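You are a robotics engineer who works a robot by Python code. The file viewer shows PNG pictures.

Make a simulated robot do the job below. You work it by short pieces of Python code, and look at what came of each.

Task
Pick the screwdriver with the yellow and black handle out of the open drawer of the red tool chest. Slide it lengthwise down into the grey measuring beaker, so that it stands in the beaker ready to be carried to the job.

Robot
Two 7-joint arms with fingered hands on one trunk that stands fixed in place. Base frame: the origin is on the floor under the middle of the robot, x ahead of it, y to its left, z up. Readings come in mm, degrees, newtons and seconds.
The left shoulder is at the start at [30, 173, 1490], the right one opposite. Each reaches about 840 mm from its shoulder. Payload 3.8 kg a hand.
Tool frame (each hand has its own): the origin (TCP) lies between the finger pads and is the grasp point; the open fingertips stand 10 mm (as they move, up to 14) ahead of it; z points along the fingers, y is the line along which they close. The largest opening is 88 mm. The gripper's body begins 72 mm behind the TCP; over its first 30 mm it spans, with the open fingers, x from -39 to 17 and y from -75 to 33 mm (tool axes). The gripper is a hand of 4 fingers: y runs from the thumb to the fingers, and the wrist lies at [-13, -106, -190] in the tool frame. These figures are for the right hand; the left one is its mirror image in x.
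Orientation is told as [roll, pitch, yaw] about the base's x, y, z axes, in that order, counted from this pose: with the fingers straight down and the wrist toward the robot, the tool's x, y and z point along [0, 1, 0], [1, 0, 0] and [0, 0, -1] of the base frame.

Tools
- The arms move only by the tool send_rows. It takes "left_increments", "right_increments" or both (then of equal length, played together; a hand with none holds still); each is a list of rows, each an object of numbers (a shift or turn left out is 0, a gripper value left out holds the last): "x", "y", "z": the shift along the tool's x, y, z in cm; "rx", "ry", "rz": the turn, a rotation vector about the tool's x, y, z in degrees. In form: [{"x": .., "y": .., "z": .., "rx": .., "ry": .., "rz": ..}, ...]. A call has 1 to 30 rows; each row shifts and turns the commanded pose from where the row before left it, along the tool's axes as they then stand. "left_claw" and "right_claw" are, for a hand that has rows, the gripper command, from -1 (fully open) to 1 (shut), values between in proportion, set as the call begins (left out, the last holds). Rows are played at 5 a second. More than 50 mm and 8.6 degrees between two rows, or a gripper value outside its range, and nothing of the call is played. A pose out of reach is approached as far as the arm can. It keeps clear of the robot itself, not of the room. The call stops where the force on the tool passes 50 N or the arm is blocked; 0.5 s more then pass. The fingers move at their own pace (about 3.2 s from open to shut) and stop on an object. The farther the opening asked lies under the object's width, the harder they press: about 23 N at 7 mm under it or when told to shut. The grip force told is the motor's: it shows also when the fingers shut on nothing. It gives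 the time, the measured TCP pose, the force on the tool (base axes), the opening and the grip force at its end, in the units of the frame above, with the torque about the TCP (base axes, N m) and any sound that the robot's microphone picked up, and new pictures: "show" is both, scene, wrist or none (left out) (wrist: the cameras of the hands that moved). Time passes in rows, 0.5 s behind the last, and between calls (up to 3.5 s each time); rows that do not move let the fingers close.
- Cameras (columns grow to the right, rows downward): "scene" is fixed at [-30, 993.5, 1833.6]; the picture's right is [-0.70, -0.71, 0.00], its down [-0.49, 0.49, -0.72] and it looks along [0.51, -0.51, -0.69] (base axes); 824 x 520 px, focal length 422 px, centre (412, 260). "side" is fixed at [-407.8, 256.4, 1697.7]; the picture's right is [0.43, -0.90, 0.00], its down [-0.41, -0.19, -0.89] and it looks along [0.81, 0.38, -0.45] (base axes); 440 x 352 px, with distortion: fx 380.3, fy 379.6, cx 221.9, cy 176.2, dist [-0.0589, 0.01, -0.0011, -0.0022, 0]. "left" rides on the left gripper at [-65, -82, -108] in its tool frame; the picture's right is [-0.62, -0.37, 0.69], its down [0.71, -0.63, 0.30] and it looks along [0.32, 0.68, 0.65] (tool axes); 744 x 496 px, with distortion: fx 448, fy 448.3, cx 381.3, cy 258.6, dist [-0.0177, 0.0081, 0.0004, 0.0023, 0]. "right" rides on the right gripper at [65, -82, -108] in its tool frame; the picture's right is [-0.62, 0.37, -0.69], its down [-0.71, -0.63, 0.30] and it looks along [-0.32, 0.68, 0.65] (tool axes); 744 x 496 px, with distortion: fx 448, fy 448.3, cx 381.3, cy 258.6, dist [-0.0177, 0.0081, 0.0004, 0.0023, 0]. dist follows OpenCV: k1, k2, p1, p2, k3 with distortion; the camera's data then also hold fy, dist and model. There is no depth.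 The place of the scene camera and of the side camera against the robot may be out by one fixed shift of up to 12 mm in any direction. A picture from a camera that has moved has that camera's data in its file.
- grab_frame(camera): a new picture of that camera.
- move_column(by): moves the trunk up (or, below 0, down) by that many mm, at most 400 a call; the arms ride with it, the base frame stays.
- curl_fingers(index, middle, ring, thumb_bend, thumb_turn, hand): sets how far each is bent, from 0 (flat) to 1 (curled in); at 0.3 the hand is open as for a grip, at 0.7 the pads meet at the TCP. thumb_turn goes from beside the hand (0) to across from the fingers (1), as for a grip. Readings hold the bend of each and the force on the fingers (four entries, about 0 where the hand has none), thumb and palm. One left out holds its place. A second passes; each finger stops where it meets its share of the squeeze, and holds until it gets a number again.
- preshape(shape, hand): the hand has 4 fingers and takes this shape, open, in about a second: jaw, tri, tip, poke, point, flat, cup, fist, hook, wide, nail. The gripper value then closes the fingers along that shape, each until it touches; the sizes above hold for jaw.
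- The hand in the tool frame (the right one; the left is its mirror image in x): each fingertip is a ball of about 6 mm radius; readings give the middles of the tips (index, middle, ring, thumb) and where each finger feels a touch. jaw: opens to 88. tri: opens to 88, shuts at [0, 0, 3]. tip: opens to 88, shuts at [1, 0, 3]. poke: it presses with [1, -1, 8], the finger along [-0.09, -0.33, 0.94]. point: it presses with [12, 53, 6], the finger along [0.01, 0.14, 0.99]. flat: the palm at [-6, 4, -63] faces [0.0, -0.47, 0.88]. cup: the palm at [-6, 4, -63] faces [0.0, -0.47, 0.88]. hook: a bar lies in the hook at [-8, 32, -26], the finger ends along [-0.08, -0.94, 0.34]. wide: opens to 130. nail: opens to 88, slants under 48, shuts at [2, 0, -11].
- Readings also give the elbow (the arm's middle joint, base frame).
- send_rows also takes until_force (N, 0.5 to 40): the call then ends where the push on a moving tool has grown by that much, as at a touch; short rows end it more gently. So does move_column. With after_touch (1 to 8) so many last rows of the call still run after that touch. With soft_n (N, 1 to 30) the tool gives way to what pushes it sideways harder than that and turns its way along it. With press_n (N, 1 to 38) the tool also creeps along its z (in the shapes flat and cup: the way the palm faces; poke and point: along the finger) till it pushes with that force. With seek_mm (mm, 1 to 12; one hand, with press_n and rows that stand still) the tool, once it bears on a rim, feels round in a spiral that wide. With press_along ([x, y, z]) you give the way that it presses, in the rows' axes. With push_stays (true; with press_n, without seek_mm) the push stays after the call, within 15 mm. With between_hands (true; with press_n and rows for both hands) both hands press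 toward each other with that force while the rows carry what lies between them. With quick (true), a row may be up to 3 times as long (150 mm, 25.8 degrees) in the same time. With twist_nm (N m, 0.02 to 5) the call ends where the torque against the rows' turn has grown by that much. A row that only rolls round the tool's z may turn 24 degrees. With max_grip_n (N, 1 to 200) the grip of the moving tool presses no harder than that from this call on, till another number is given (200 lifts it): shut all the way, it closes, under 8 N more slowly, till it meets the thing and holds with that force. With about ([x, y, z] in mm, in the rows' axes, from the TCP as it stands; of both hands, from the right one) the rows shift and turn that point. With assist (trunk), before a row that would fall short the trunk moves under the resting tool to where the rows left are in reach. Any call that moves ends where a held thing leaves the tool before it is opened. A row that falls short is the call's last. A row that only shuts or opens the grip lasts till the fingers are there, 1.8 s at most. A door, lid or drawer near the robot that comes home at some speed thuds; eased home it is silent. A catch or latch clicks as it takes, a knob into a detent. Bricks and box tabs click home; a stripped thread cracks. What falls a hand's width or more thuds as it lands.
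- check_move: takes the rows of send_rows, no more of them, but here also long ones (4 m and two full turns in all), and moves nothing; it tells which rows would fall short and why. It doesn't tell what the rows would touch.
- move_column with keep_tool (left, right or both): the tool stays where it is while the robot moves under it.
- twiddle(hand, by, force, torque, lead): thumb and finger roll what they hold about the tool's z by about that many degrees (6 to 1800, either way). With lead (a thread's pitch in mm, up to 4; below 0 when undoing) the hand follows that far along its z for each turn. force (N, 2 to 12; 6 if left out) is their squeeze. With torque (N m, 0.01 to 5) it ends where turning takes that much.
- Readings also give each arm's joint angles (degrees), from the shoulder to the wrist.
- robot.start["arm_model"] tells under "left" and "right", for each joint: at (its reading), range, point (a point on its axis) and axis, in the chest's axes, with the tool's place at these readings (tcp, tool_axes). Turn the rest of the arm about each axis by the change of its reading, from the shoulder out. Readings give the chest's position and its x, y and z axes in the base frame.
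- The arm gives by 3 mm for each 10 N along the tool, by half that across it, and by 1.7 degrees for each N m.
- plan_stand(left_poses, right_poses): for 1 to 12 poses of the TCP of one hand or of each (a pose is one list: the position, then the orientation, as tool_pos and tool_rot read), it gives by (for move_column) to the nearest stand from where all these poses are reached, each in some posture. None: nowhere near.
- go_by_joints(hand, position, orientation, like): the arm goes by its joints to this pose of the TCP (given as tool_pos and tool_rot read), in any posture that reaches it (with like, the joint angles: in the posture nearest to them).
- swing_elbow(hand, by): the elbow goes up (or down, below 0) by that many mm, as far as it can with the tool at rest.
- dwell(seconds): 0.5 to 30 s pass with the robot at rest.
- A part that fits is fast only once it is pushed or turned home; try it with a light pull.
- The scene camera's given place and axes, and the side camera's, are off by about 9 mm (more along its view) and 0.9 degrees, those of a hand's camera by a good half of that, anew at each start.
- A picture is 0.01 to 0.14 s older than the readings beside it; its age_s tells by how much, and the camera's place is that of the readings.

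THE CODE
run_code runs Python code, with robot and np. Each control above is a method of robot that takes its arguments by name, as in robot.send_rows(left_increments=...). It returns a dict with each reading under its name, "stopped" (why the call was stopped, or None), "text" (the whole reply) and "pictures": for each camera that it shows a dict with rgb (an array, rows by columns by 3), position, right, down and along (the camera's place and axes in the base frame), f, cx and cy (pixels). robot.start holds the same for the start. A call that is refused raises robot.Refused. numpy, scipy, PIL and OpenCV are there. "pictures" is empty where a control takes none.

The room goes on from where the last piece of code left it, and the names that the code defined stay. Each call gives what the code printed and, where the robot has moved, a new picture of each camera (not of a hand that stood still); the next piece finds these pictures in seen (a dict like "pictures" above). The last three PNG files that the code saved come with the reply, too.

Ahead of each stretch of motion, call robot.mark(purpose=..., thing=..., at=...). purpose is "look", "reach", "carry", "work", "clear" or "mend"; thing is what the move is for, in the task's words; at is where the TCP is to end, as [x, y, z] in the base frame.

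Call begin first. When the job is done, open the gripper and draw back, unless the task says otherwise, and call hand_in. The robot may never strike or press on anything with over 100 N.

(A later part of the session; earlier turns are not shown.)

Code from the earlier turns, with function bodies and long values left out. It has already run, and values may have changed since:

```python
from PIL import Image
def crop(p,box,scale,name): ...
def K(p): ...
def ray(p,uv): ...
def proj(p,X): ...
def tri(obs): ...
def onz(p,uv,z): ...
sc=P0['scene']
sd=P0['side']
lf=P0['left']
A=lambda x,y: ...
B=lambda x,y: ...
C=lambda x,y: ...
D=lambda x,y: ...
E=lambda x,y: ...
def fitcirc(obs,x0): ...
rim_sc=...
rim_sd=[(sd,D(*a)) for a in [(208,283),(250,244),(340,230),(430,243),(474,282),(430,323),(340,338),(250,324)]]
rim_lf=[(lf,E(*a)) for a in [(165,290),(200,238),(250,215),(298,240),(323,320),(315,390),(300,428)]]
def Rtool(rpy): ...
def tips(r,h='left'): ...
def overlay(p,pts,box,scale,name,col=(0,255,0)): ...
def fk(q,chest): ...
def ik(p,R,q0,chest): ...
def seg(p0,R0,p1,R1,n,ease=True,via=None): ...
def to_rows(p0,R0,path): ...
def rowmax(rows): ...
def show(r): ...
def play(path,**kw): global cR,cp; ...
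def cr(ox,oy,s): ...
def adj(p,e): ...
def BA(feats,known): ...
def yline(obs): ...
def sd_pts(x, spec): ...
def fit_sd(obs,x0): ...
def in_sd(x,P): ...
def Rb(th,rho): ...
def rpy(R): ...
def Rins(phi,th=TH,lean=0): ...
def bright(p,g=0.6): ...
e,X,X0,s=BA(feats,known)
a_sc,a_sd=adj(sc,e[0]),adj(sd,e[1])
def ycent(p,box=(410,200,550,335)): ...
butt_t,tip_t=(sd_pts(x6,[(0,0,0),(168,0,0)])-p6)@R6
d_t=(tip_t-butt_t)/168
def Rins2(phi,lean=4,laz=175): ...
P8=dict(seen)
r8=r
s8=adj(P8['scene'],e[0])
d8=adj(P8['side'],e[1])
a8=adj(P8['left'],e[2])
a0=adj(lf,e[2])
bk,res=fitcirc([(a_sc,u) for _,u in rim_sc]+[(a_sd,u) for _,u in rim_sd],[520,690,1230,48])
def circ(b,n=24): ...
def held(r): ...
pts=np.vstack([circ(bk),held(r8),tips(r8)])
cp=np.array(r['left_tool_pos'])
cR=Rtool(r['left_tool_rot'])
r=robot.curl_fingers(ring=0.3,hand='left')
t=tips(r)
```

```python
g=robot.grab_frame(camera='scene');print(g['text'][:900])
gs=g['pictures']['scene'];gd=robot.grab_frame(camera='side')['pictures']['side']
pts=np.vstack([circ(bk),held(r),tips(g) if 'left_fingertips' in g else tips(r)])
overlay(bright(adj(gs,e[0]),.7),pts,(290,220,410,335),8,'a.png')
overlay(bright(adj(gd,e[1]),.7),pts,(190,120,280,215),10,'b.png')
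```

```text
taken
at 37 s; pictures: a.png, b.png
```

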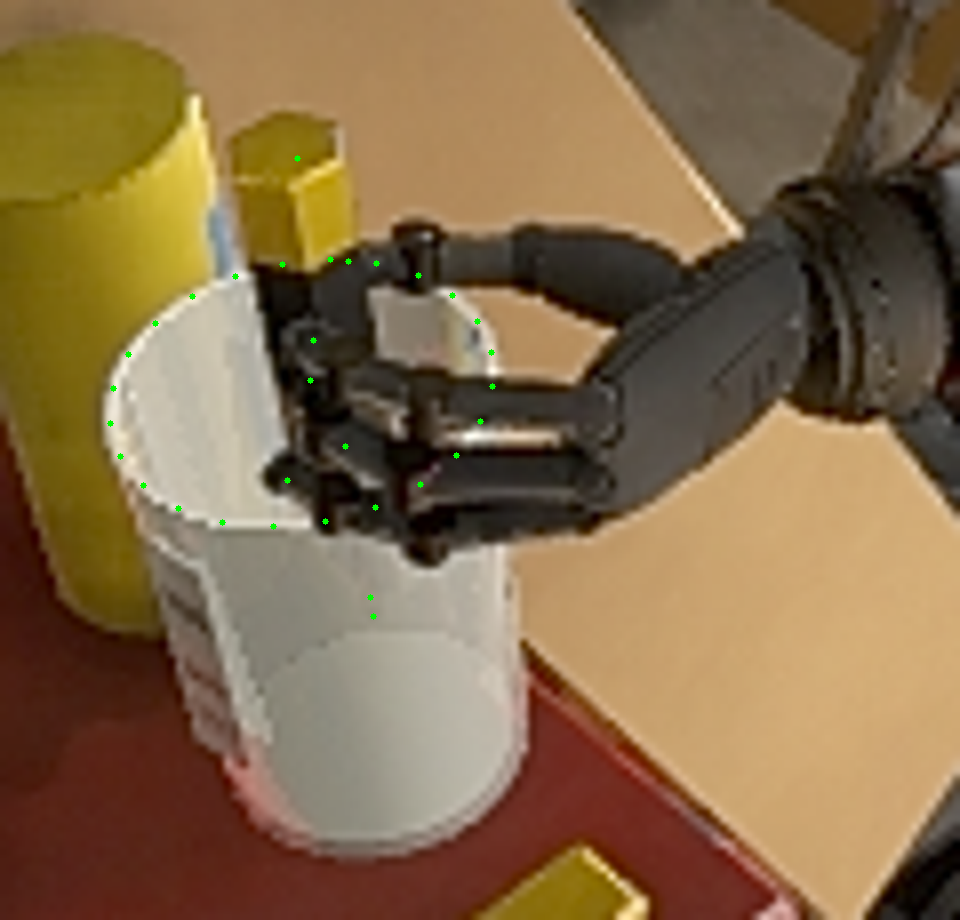

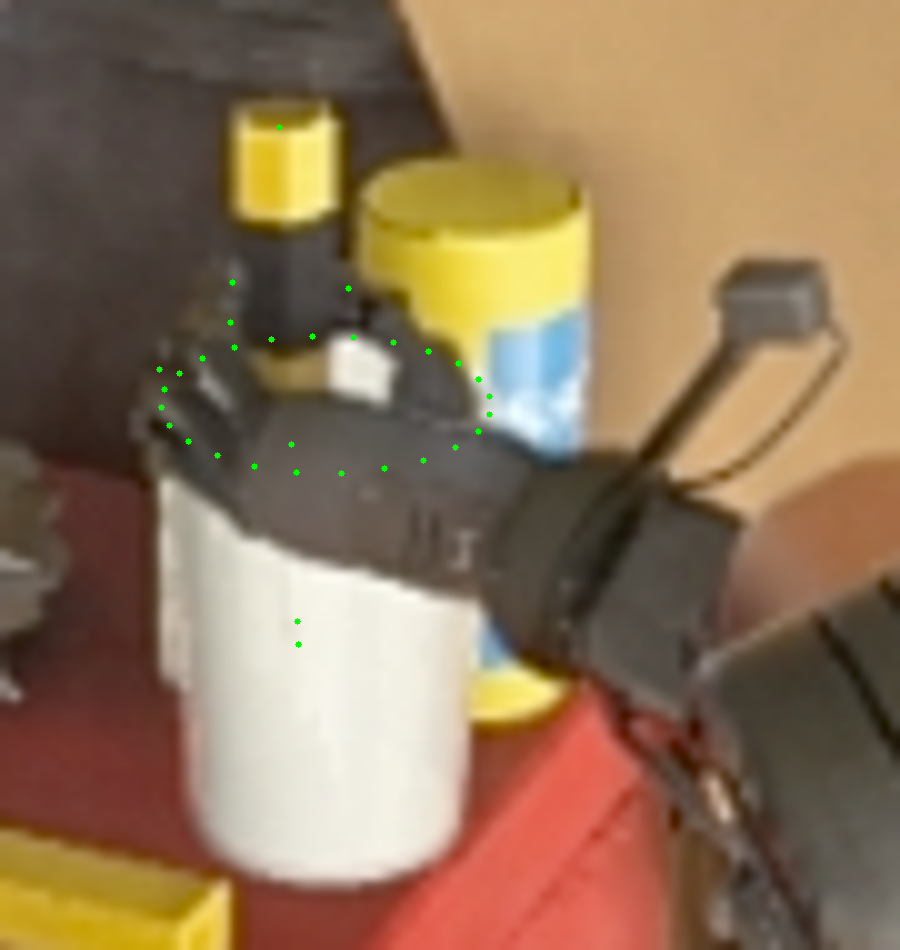

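```python
cp=np.array(r['left_tool_pos']);cR=Rtool(r['left_tool_rot'])
r=play(seg(cp,cR,cp+[0,0,-8],cR,3,ease=False))
t=tips(r);rad=np.hypot(t[:,0]+3-bk[0],t[:,1]-bk[1]);print(r['left_bend'],rad,r['left_tool_pos'],r['left_gripper_force'])
if r['stopped'] is None and rad[2]>61:
    r=play(seg(cp,cR,[cp[0],cp[1],1251],cR,5),until_force=2)
show(r);print(held(r).round(1),tips(r).round(1))
```

```text
rowmax (np.float64(2.666666666666742), np.float64(2.884141721535968e-15))
[0.62, 0.62, 0.4, 0.58, 1.0] [34.32234188 33.37872587 55.61486576 14.55906787] [499.4, 689.9, 1267.0] 13.4
stopped None
time 38.3
left_tool_pos [499.4, 689.9, 1267.0]
left_tool_rot [-101.5, -0.3, 130.2]
left_force [-0.4, 0.2, -1.0]
left_ft_torque [-0.01, -0.03, -0.01]
left_grip_width 19.3
left_gripper_force 13.4
left_bend [0.62, 0.62, 0.4, 0.58, 1.0]
left_finger forces [7.4, 5.7, 0.0, 0.0, 13.1, 0.0]
left_fingertips [[-4.6, 14.8, 2.7], [9.2, 14.8, 2.6], [22.6, 38.2, 1.9], [0.7, -19.1, 1.5]]
left_joint angles [46.0, 32.8, 16.5, 83.0, 34.0, -70.5, 45.9]
chest position [-0.6, 0.7, 1159.6]
[[ 500.4  691.8 1317. ]
 [ 506.1  691.2 1217.2]
 [ 509.6  690.8 1157.3]
 [ 510.   690.8 1149.3]] [[ 491.2  702.3 1272.1]
 [ 493.2  704.1 1258.6]
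 [ 479.5  723.3 1245.4]
 [ 513.   676.4 1266.5]]
at 38 s; pictures: scene, left, side
```

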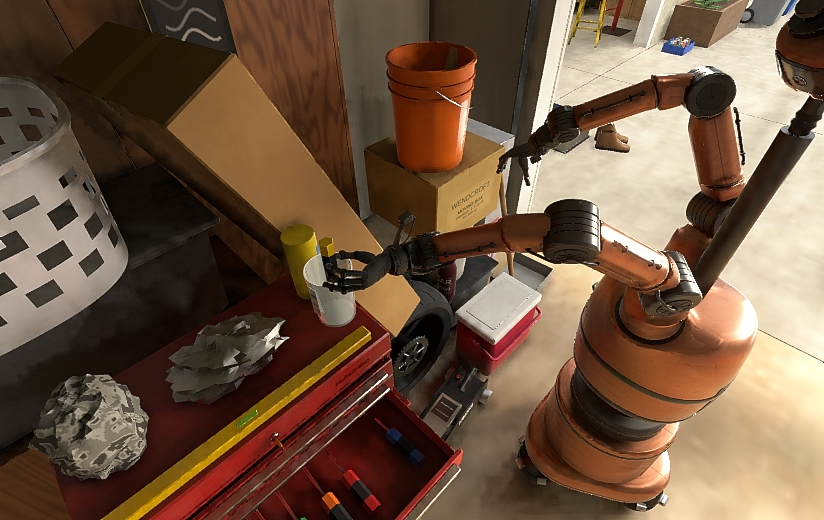

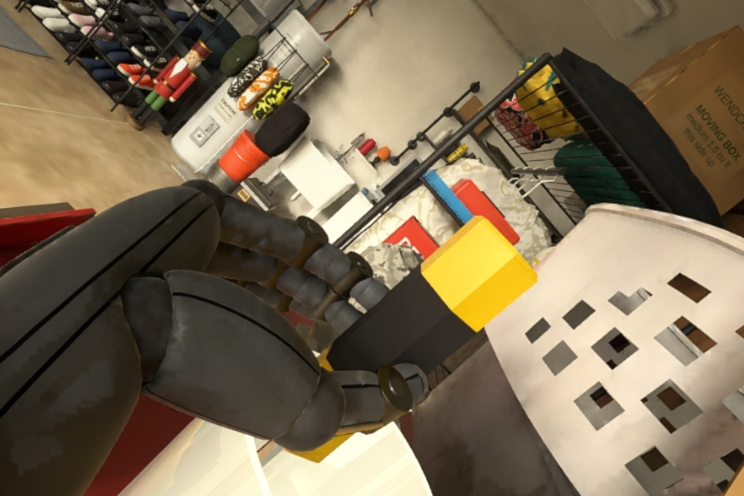

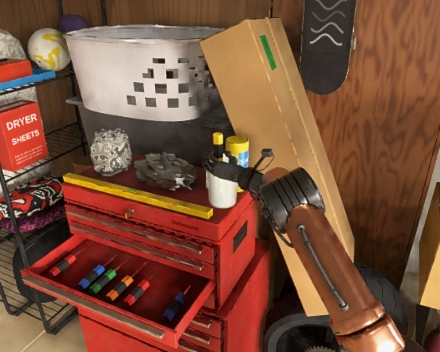

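```python
r=robot.curl_fingers(ring=0.05,hand='left')
t=tips(r);rad=np.hypot(t[:,0]+3-bk[0],t[:,1]-bk[1]);print(r['left_bend'],rad,r['left_tool_pos'],r['left_gripper_force'],r['left_finger forces'])
if r['stopped'] is None and rad[2]>61:
    cp=np.array(r['left_tool_pos']);cR=Rtool(r['left_tool_rot'])
    r=play(seg(cp,cR,[cp[0],cp[1],1250.5],cR,5),until_force=2)
show(r);print(held(r).round(1),tips(r).round(1))
```

```text
[0.62, 0.62, 0.2, 0.58, 1.0] [34.09878498 33.15542634 80.16328594 14.51097736] [499.6, 689.8, 1267.0] 12.9 [7.3, 5.5, 0.0, 0.0, 12.7, 0.0]
rowmax (np.float64(4.329600000000028), np.float64(2.884141721535968e-15))
stopped None
time 40.7
left_tool_pos [500.3, 689.4, 1250.7]
left_tool_rot [-101.5, -0.3, 130.2]
left_force [0.2, -0.2, -0.7]
left_ft_torque [0.01, -0.03, 0.01]
left_grip_width 19.4
left_gripper_force 12.9
left_bend [0.62, 0.62, 0.18, 0.58, 1.0]
left_finger forces [7.1, 5.4, 0.1, 0.1, 12.5, 0.0]
left_fingertips [[-4.6, 14.8, 2.7], [9.2, 14.8, 2.6], [26.4, 65.1, -7.4], [0.7, -19.1, 1.5]]
left_joint angles [46.2, 34.3, 16.0, 83.6, 33.0, -71.7, 47.6]
chest position [-0.6, 0.6, 1159.6]
[[ 501.3  691.3 1300.7]
 [ 507.   690.7 1200.9]
 [ 510.5  690.3 1141. ]
 [ 510.9  690.3 1133. ]] [[ 492.1  701.8 1255.8]
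 [ 494.1  703.6 1242.3]
 [ 456.7  737.9 1223.7]
 [ 513.9  675.9 1250.2]]
at 41 s; pictures: scene, left, side
```

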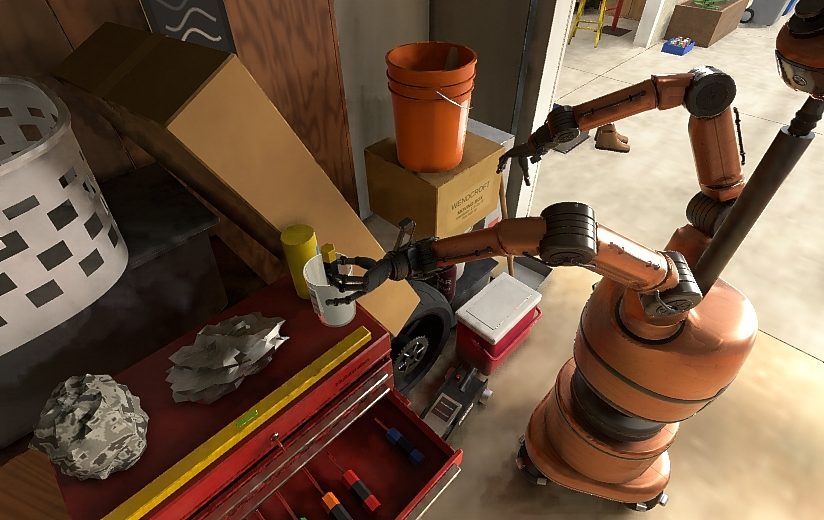

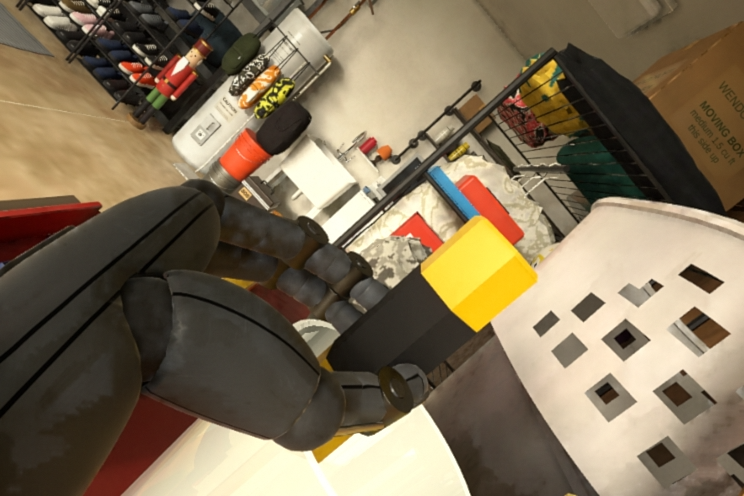

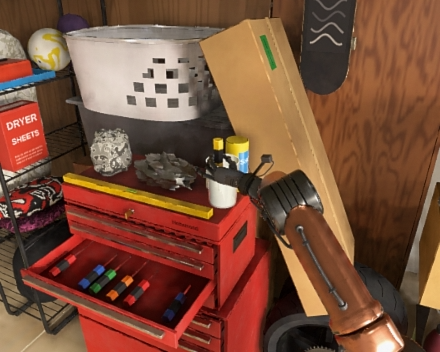

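```python
robot.mark(purpose='clear',thing='screwdriver with the yellow and black handle',at=[400,590,1350])
r=robot.curl_fingers(index=0.3,middle=0.3,thumb_bend=0.3,hand='left')
print(r['text'][:900]);print([l for l in r['text'].split('\n') if 'sound' in l or 'heard' in l]);print(tips(r).round(1))
gs=robot.grab_frame(camera='scene')['pictures']['scene'];gd=robot.grab_frame(camera='side')['pictures']['side'];gl=robot.grab_frame(camera='left')['pictures']['left']
pts=np.vstack([circ(bk),tips(r)])
overlay(bright(adj(gs,e[0]),.7),pts,(290,220,410,335),8,'a.png')
overlay(bright(adj(gd,e[1]),.7),pts,(190,120,280,215),10,'b.png')
Image.fromarray(gl['rgb']).save('c.png')
```

```text
time: 42.0
left_tool_pos: [500.3, 689.4, 1251.1]
left_tool_rot: [-101.5, -0.3, 130.2]
left_force: [-0.1, 0.1, 0.6]
left_mean force: [0.17, 0.04, -0.08]
left_ft_torque: [0.03, -0.03, -0.04]
left_grip_width: 74.1
left_gripper_force: 0.0
left_shape: fingers
left_bend: [0.38, 0.38, 0.04, 0.34, 1.0]
left_finger forces: [0.0, 0.0, 0.0, 0.0, 0.0, 0.0]
left_fingertips: [[-3.8, 40.2, 4.3], [9.1, 40.4, 6.3], [27.1, 78.2, -14.9], [6.9, -49.2, 1.7]]
left_joint angles: [46.2, 34.2, 16.0, 83.5, 33.0, -71.7, 47.6]
left_elbow: [179.8, 397.6, 1344.7]
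right_tool_pos: [510.3, 46.7, 1161.4]
right_tool_rot: [-0.1, -0.1, 0.0]
right_force: [-0.2, -0.2, 0.1]
right_mean force: [0.03, 0.08, -0.29]
right_ft_torque: [-0.03, -0.01, 0.0]
right_grip_width: 87.4
right_gripper_force: 0.1
right_shape: jaw
right_bend: [0.3, 0.3, 0.3, 0.3, 0.97]
right_finger forces: [0.1, 0.0, 0.0, 0.1, 0.1, 0.0]
right_fingertips: [[5.0, 4
[]
[[ 477.   722.3 1255.9]
 [ 480.3  725.4 1243.7]
 [ 442.7  743.3 1222. ]
 [ 534.4  653.8 1244.4]]
at 42 s; pictures: scene, left, side, a.png, b.png, c.png
```

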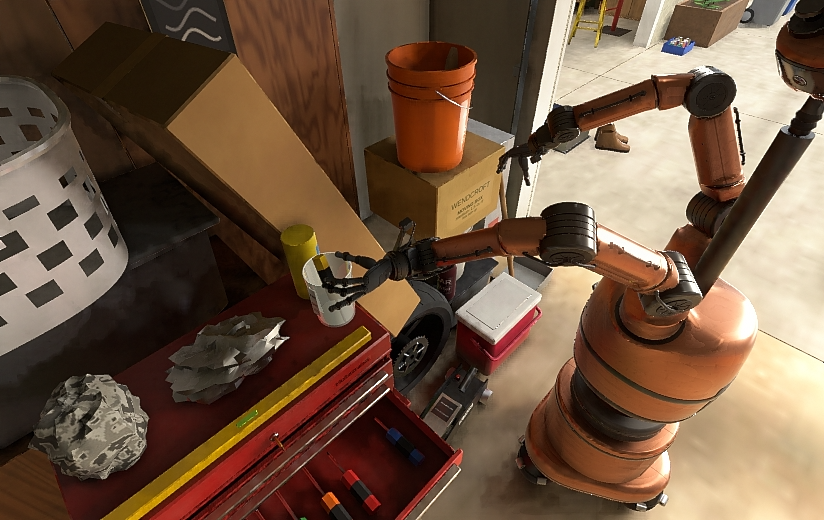

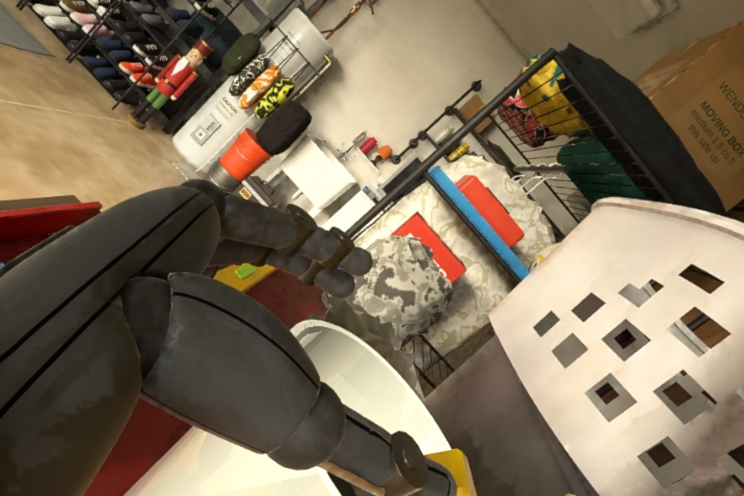

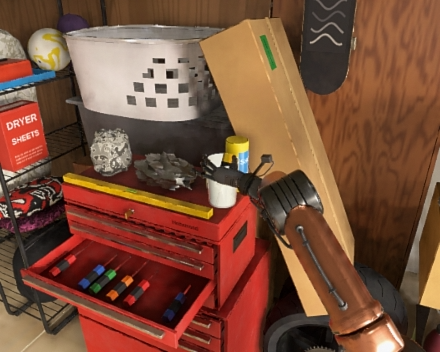

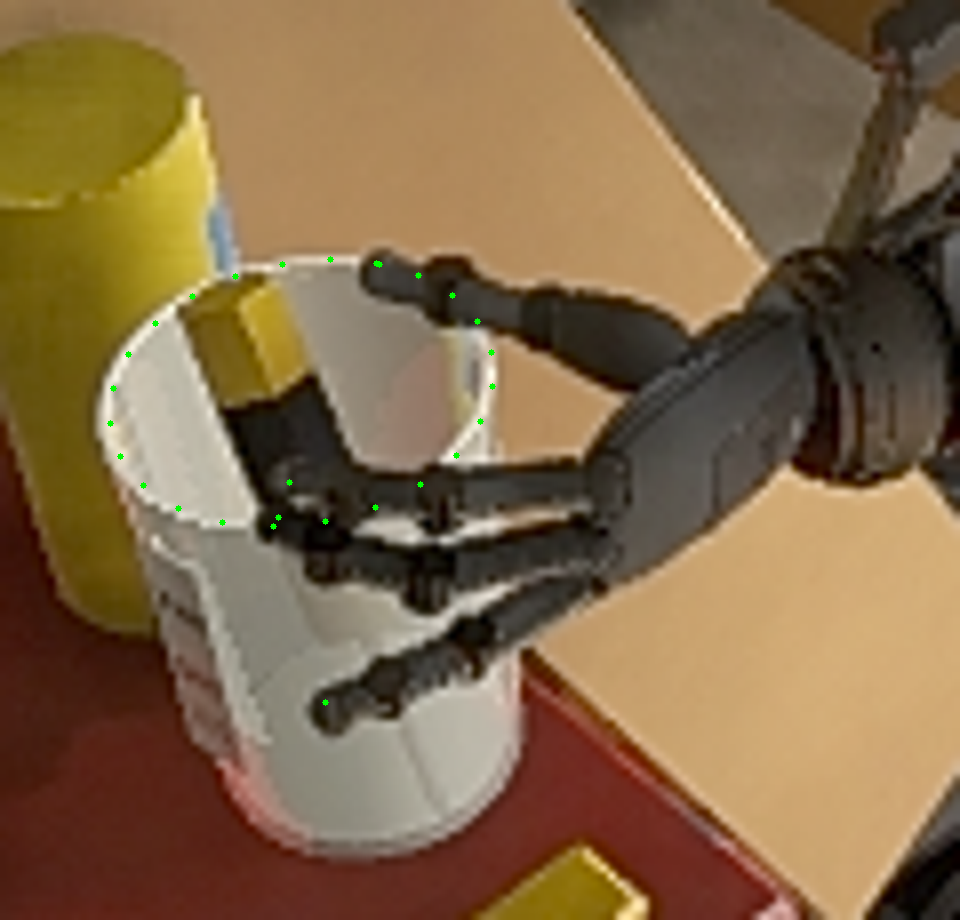

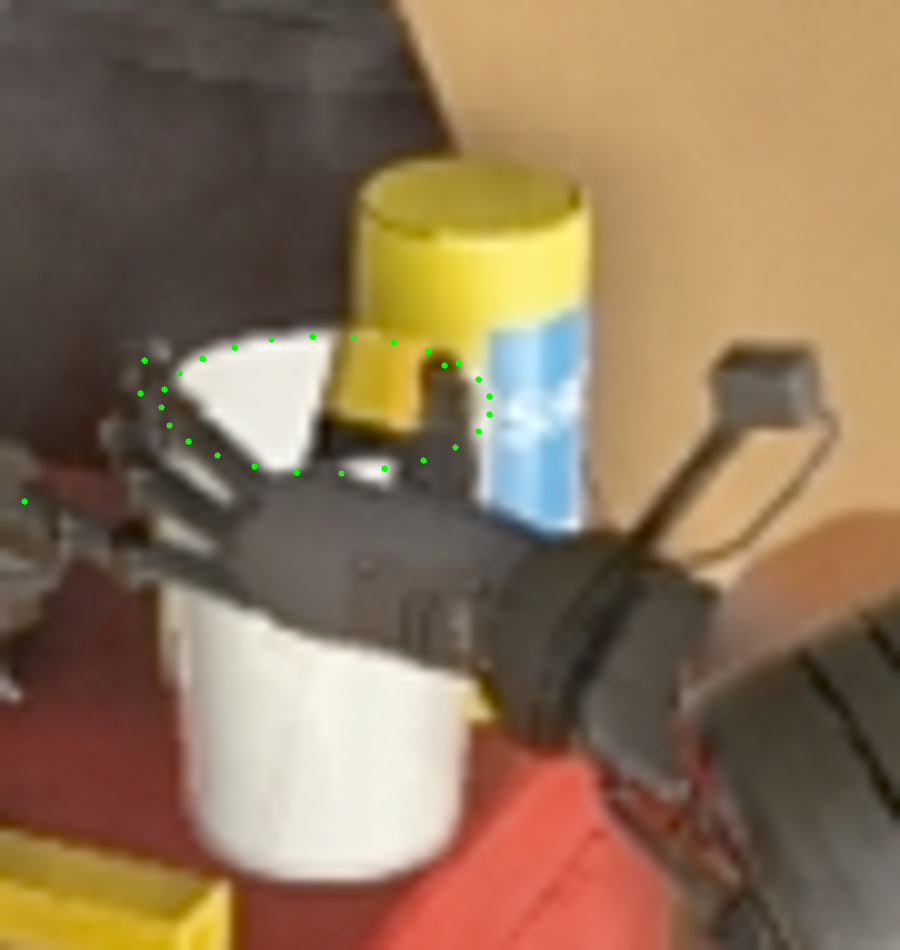

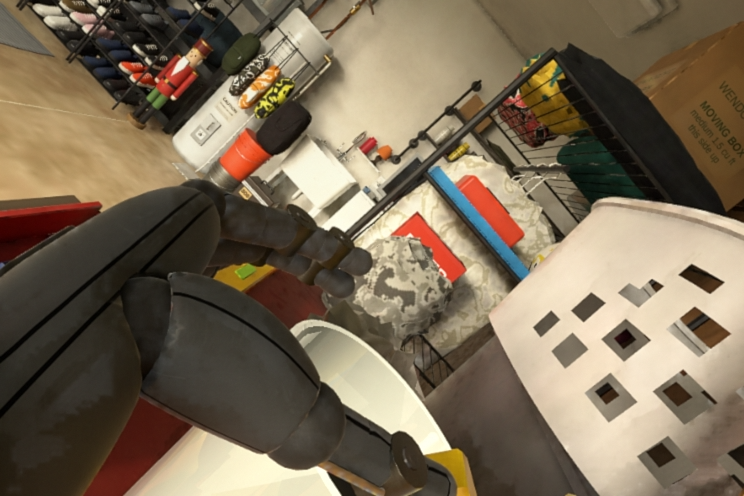

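```python
cp=np.array(r['left_tool_pos']);cR=Rtool(r['left_tool_rot'])
robot.mark(purpose='clear',thing='grey measuring beaker',at=[400,590,1350])
r=play(seg(cp,cR,[472,665,1300],cR,5,ease=False,via=[[495,686,1275]]))
if r['stopped'] is None:
    r=play(seg(cp,cR,[400,590,1350],cR,7),left_claw=-1)
show(r);print([l for l in r['text'].split('\n') if not l.startswith(('left_','right_'))])
gs=robot.grab_frame(camera='scene')['pictures']['scene'];gd=robot.grab_frame(camera='side')['pictures']['side']
overlay(bright(adj(gs,e[0]),.8),circ(bk),(280,220,380,335),9,'a.png')
overlay(bright(adj(gd,e[1]),.9),circ(bk),(190,120,280,215),10,'b.png')
```

```text
rowmax (np.float64(15.181054508827849), np.float64(2.884141721535968e-15))
rowmax (np.float64(21.727567634258534), np.float64(7.835557487656707e-15))
stopped None
time 45.2
left_tool_pos [399.1, 590.8, 1349.8]
left_tool_rot [-101.5, -0.2, 130.1]
left_force [0.0, 1.4, -0.2]
left_ft_torque [0.02, -0.03, 0.01]
left_grip_width 82.5
left_gripper_force 0.1
left_bend [0.31, 0.3, 0.3, 0.34, 0.97]
left_finger forces [0.1, 0.1, 0.1, 0.0, 0.0, 0.0]
left_fingertips [[-5.3, 49.4, 2.9], [9.0, 50.0, 3.3], [22.9, 49.6, -0.2], [-0.2, -50.5, 1.2]]
left_joint angles [45.2, 4.4, 18.2, 114.9, 42.3, -74.8, 48.1]
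chest position [-0.7, 0.4, 1159.6]
['time: 45.2', "left joints allow a turn about the tool's z of: [320.0, -80.0]", 'trunk travel left (down, up): [-167.0, 423.0]', 'chest position: [-0.7, 0.4, 1159.6]', 'chest axes: [[1.0, 0.0, -0.0001], [0.0, 1.0, 0.0], [0.0001, 0.0, 1.0]]']
at 45 s; pictures: scene, left, side, a.png, b.png
```

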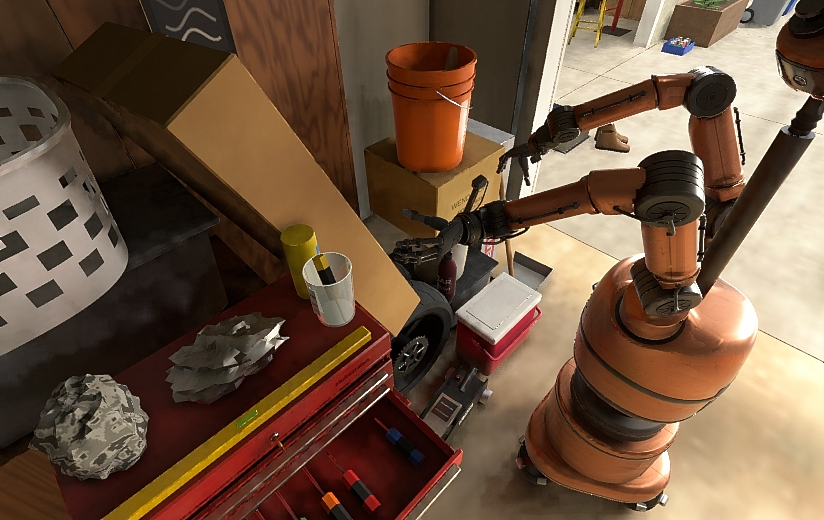

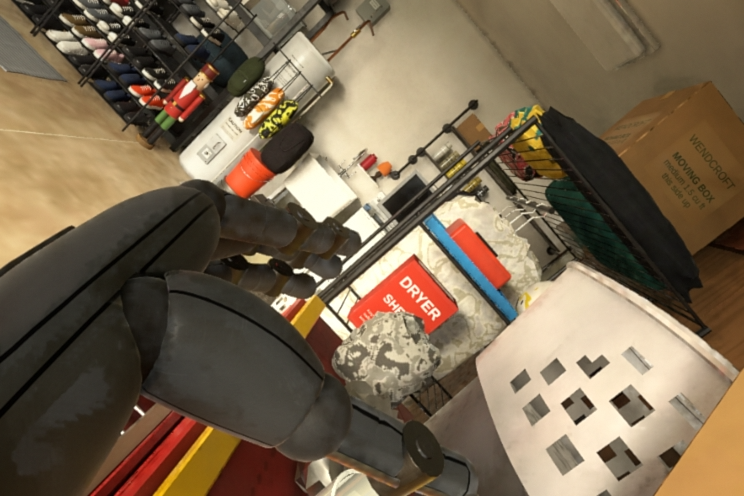

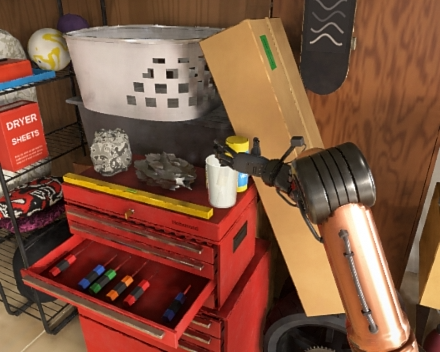

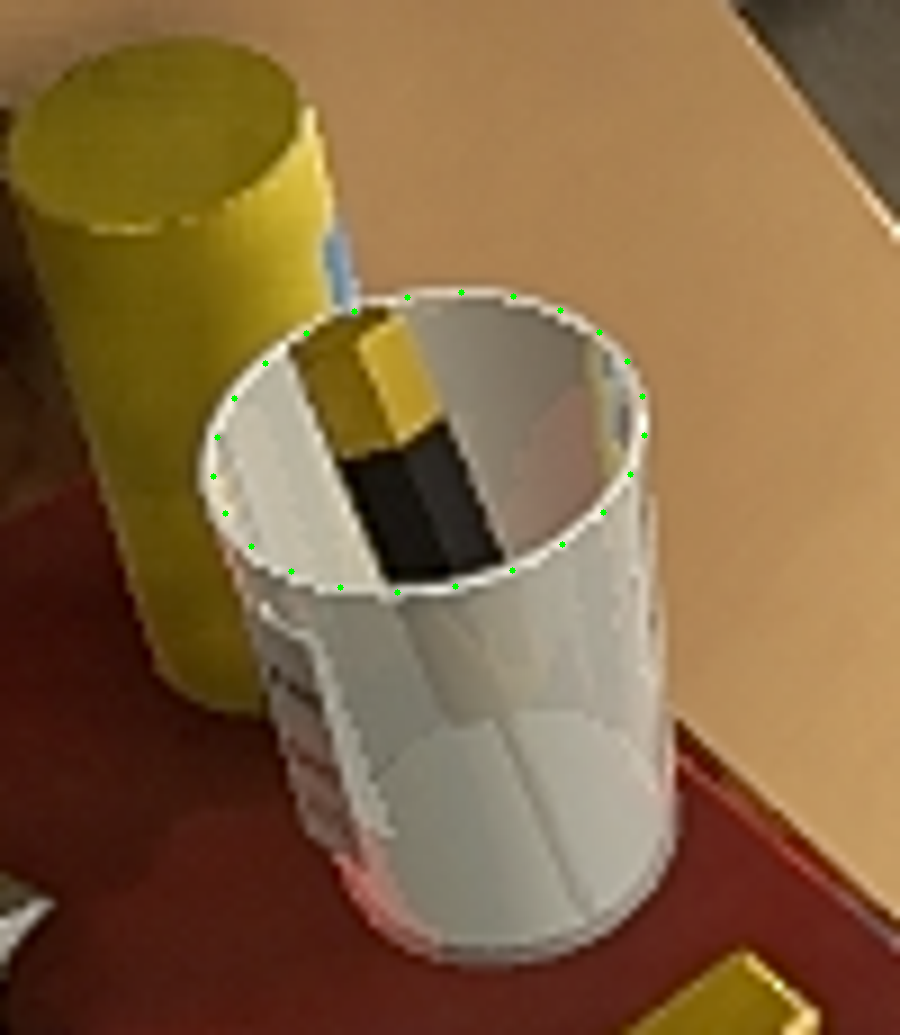

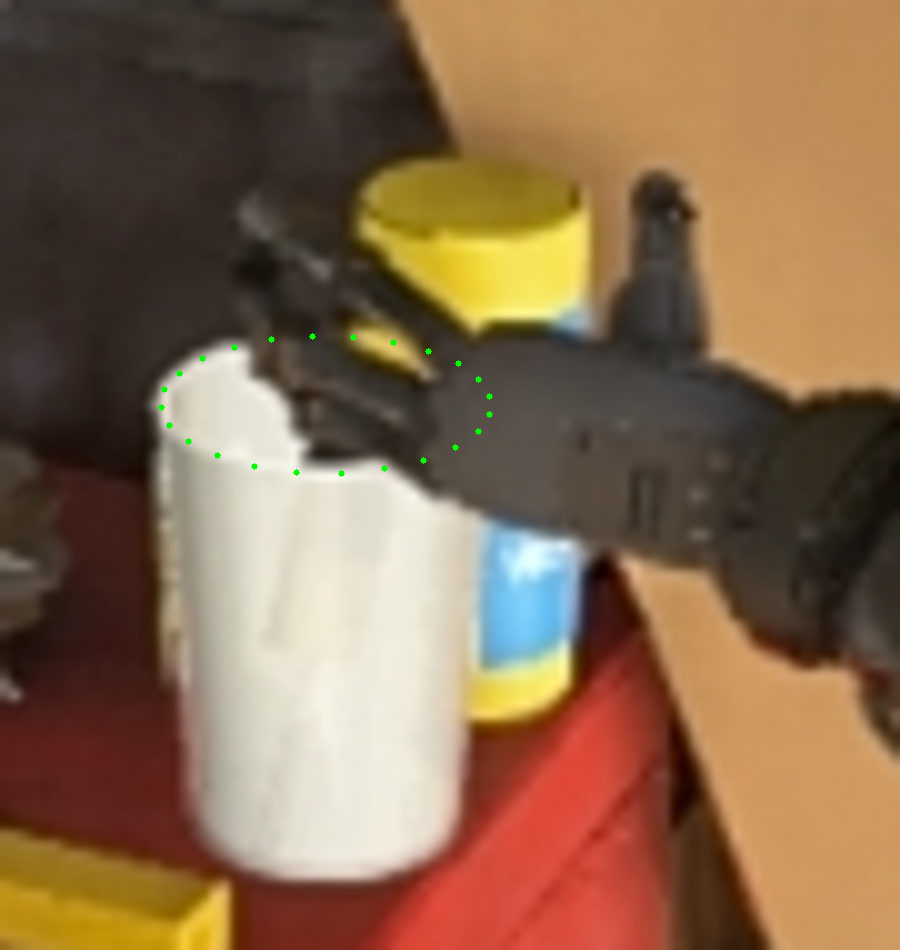

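```python
F=cr(280,220,9)
tipF=onz(a_sc,F(593,922),1094);buttF,er=tri([(a_sc,F(342,332)),(a_sd,cr(190,120,10)(385,338))])
v=buttF-tipF;print(tipF,buttF,er,np.linalg.norm(v),np.degrees(np.arccos(v[2]/np.linalg.norm(v))))
def pair(a,b,box,s,name):
    ims=[np.array(Image.fromarray(p['rgb']).crop(box).resize((int((box[2]-box[0])*s),int((box[3]-box[1])*s)),Image.BICUBIC)) for p in (a,b)]
    Image.fromarray(np.hstack(ims)).save(name)
pair(sc,gs,(150,210,480,520),2.4,'a.png');pair(sd,gd,(10,120,270,352),3,'b.png')
```

```text
[ 485.4  692.9 1094. ] [ 561.3  684.9 1236.6] [0.1, 0.1] 161.73920365823486 28.15597785047371
at 45 s; pictures: a.png, b.png
```

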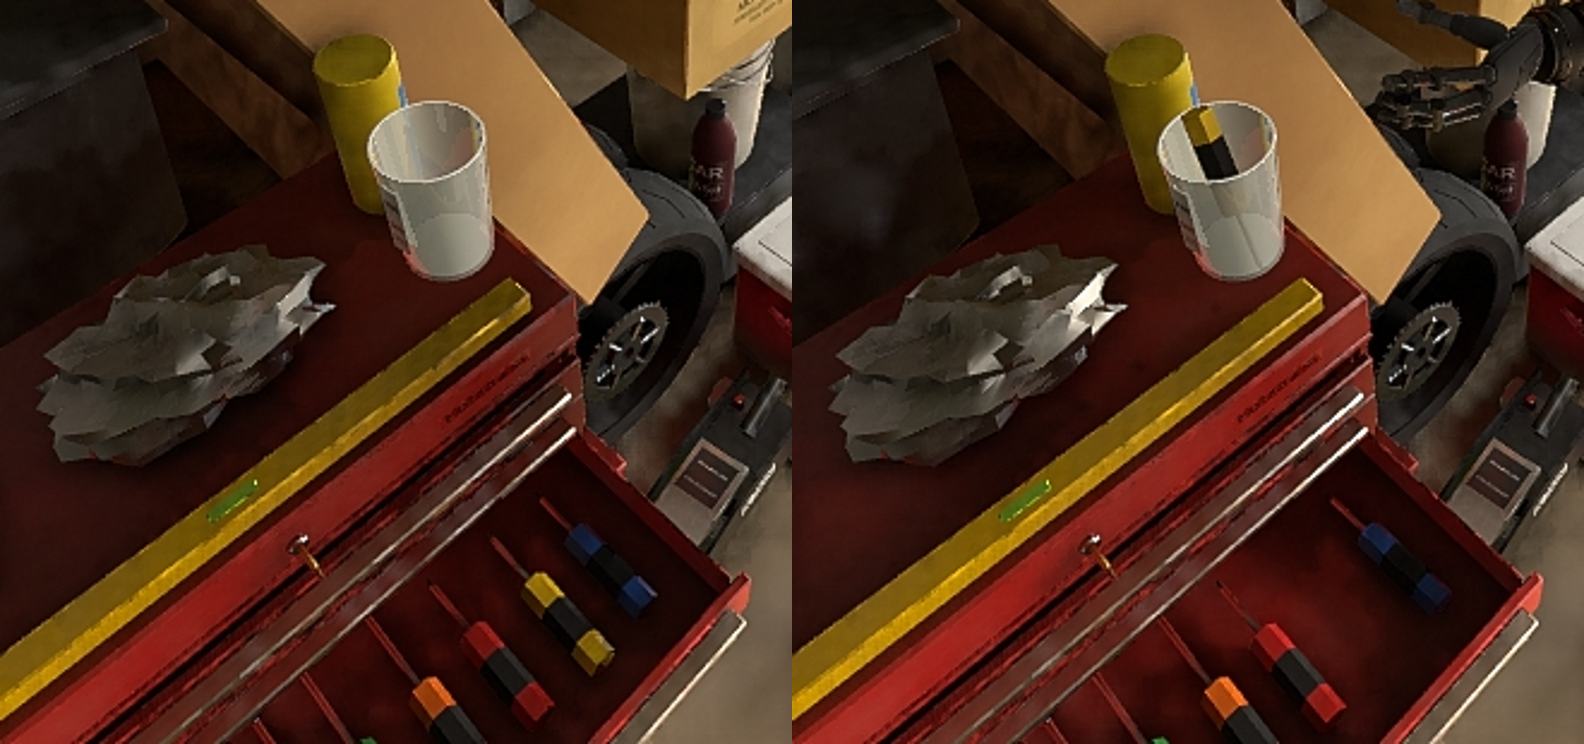

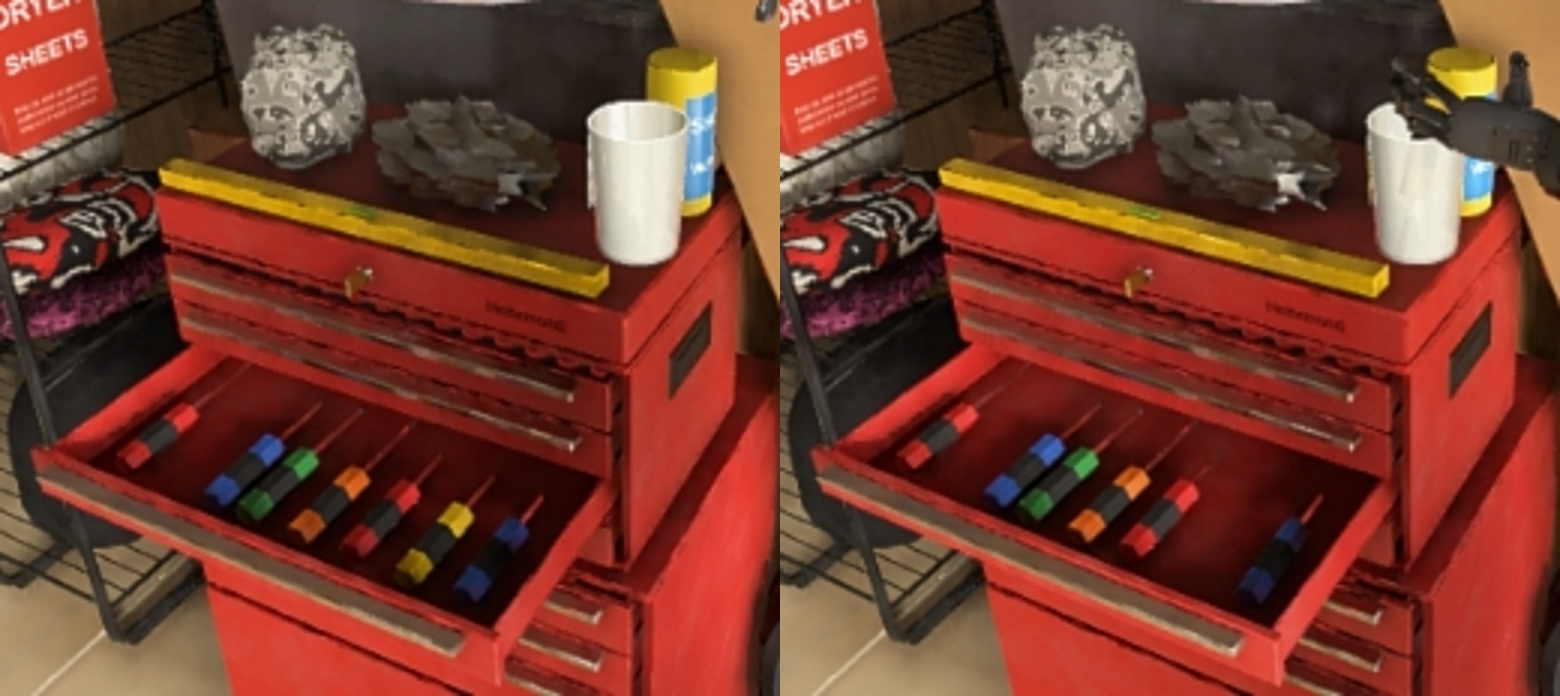

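Request:
hand_in()

```text
Handed in.
```

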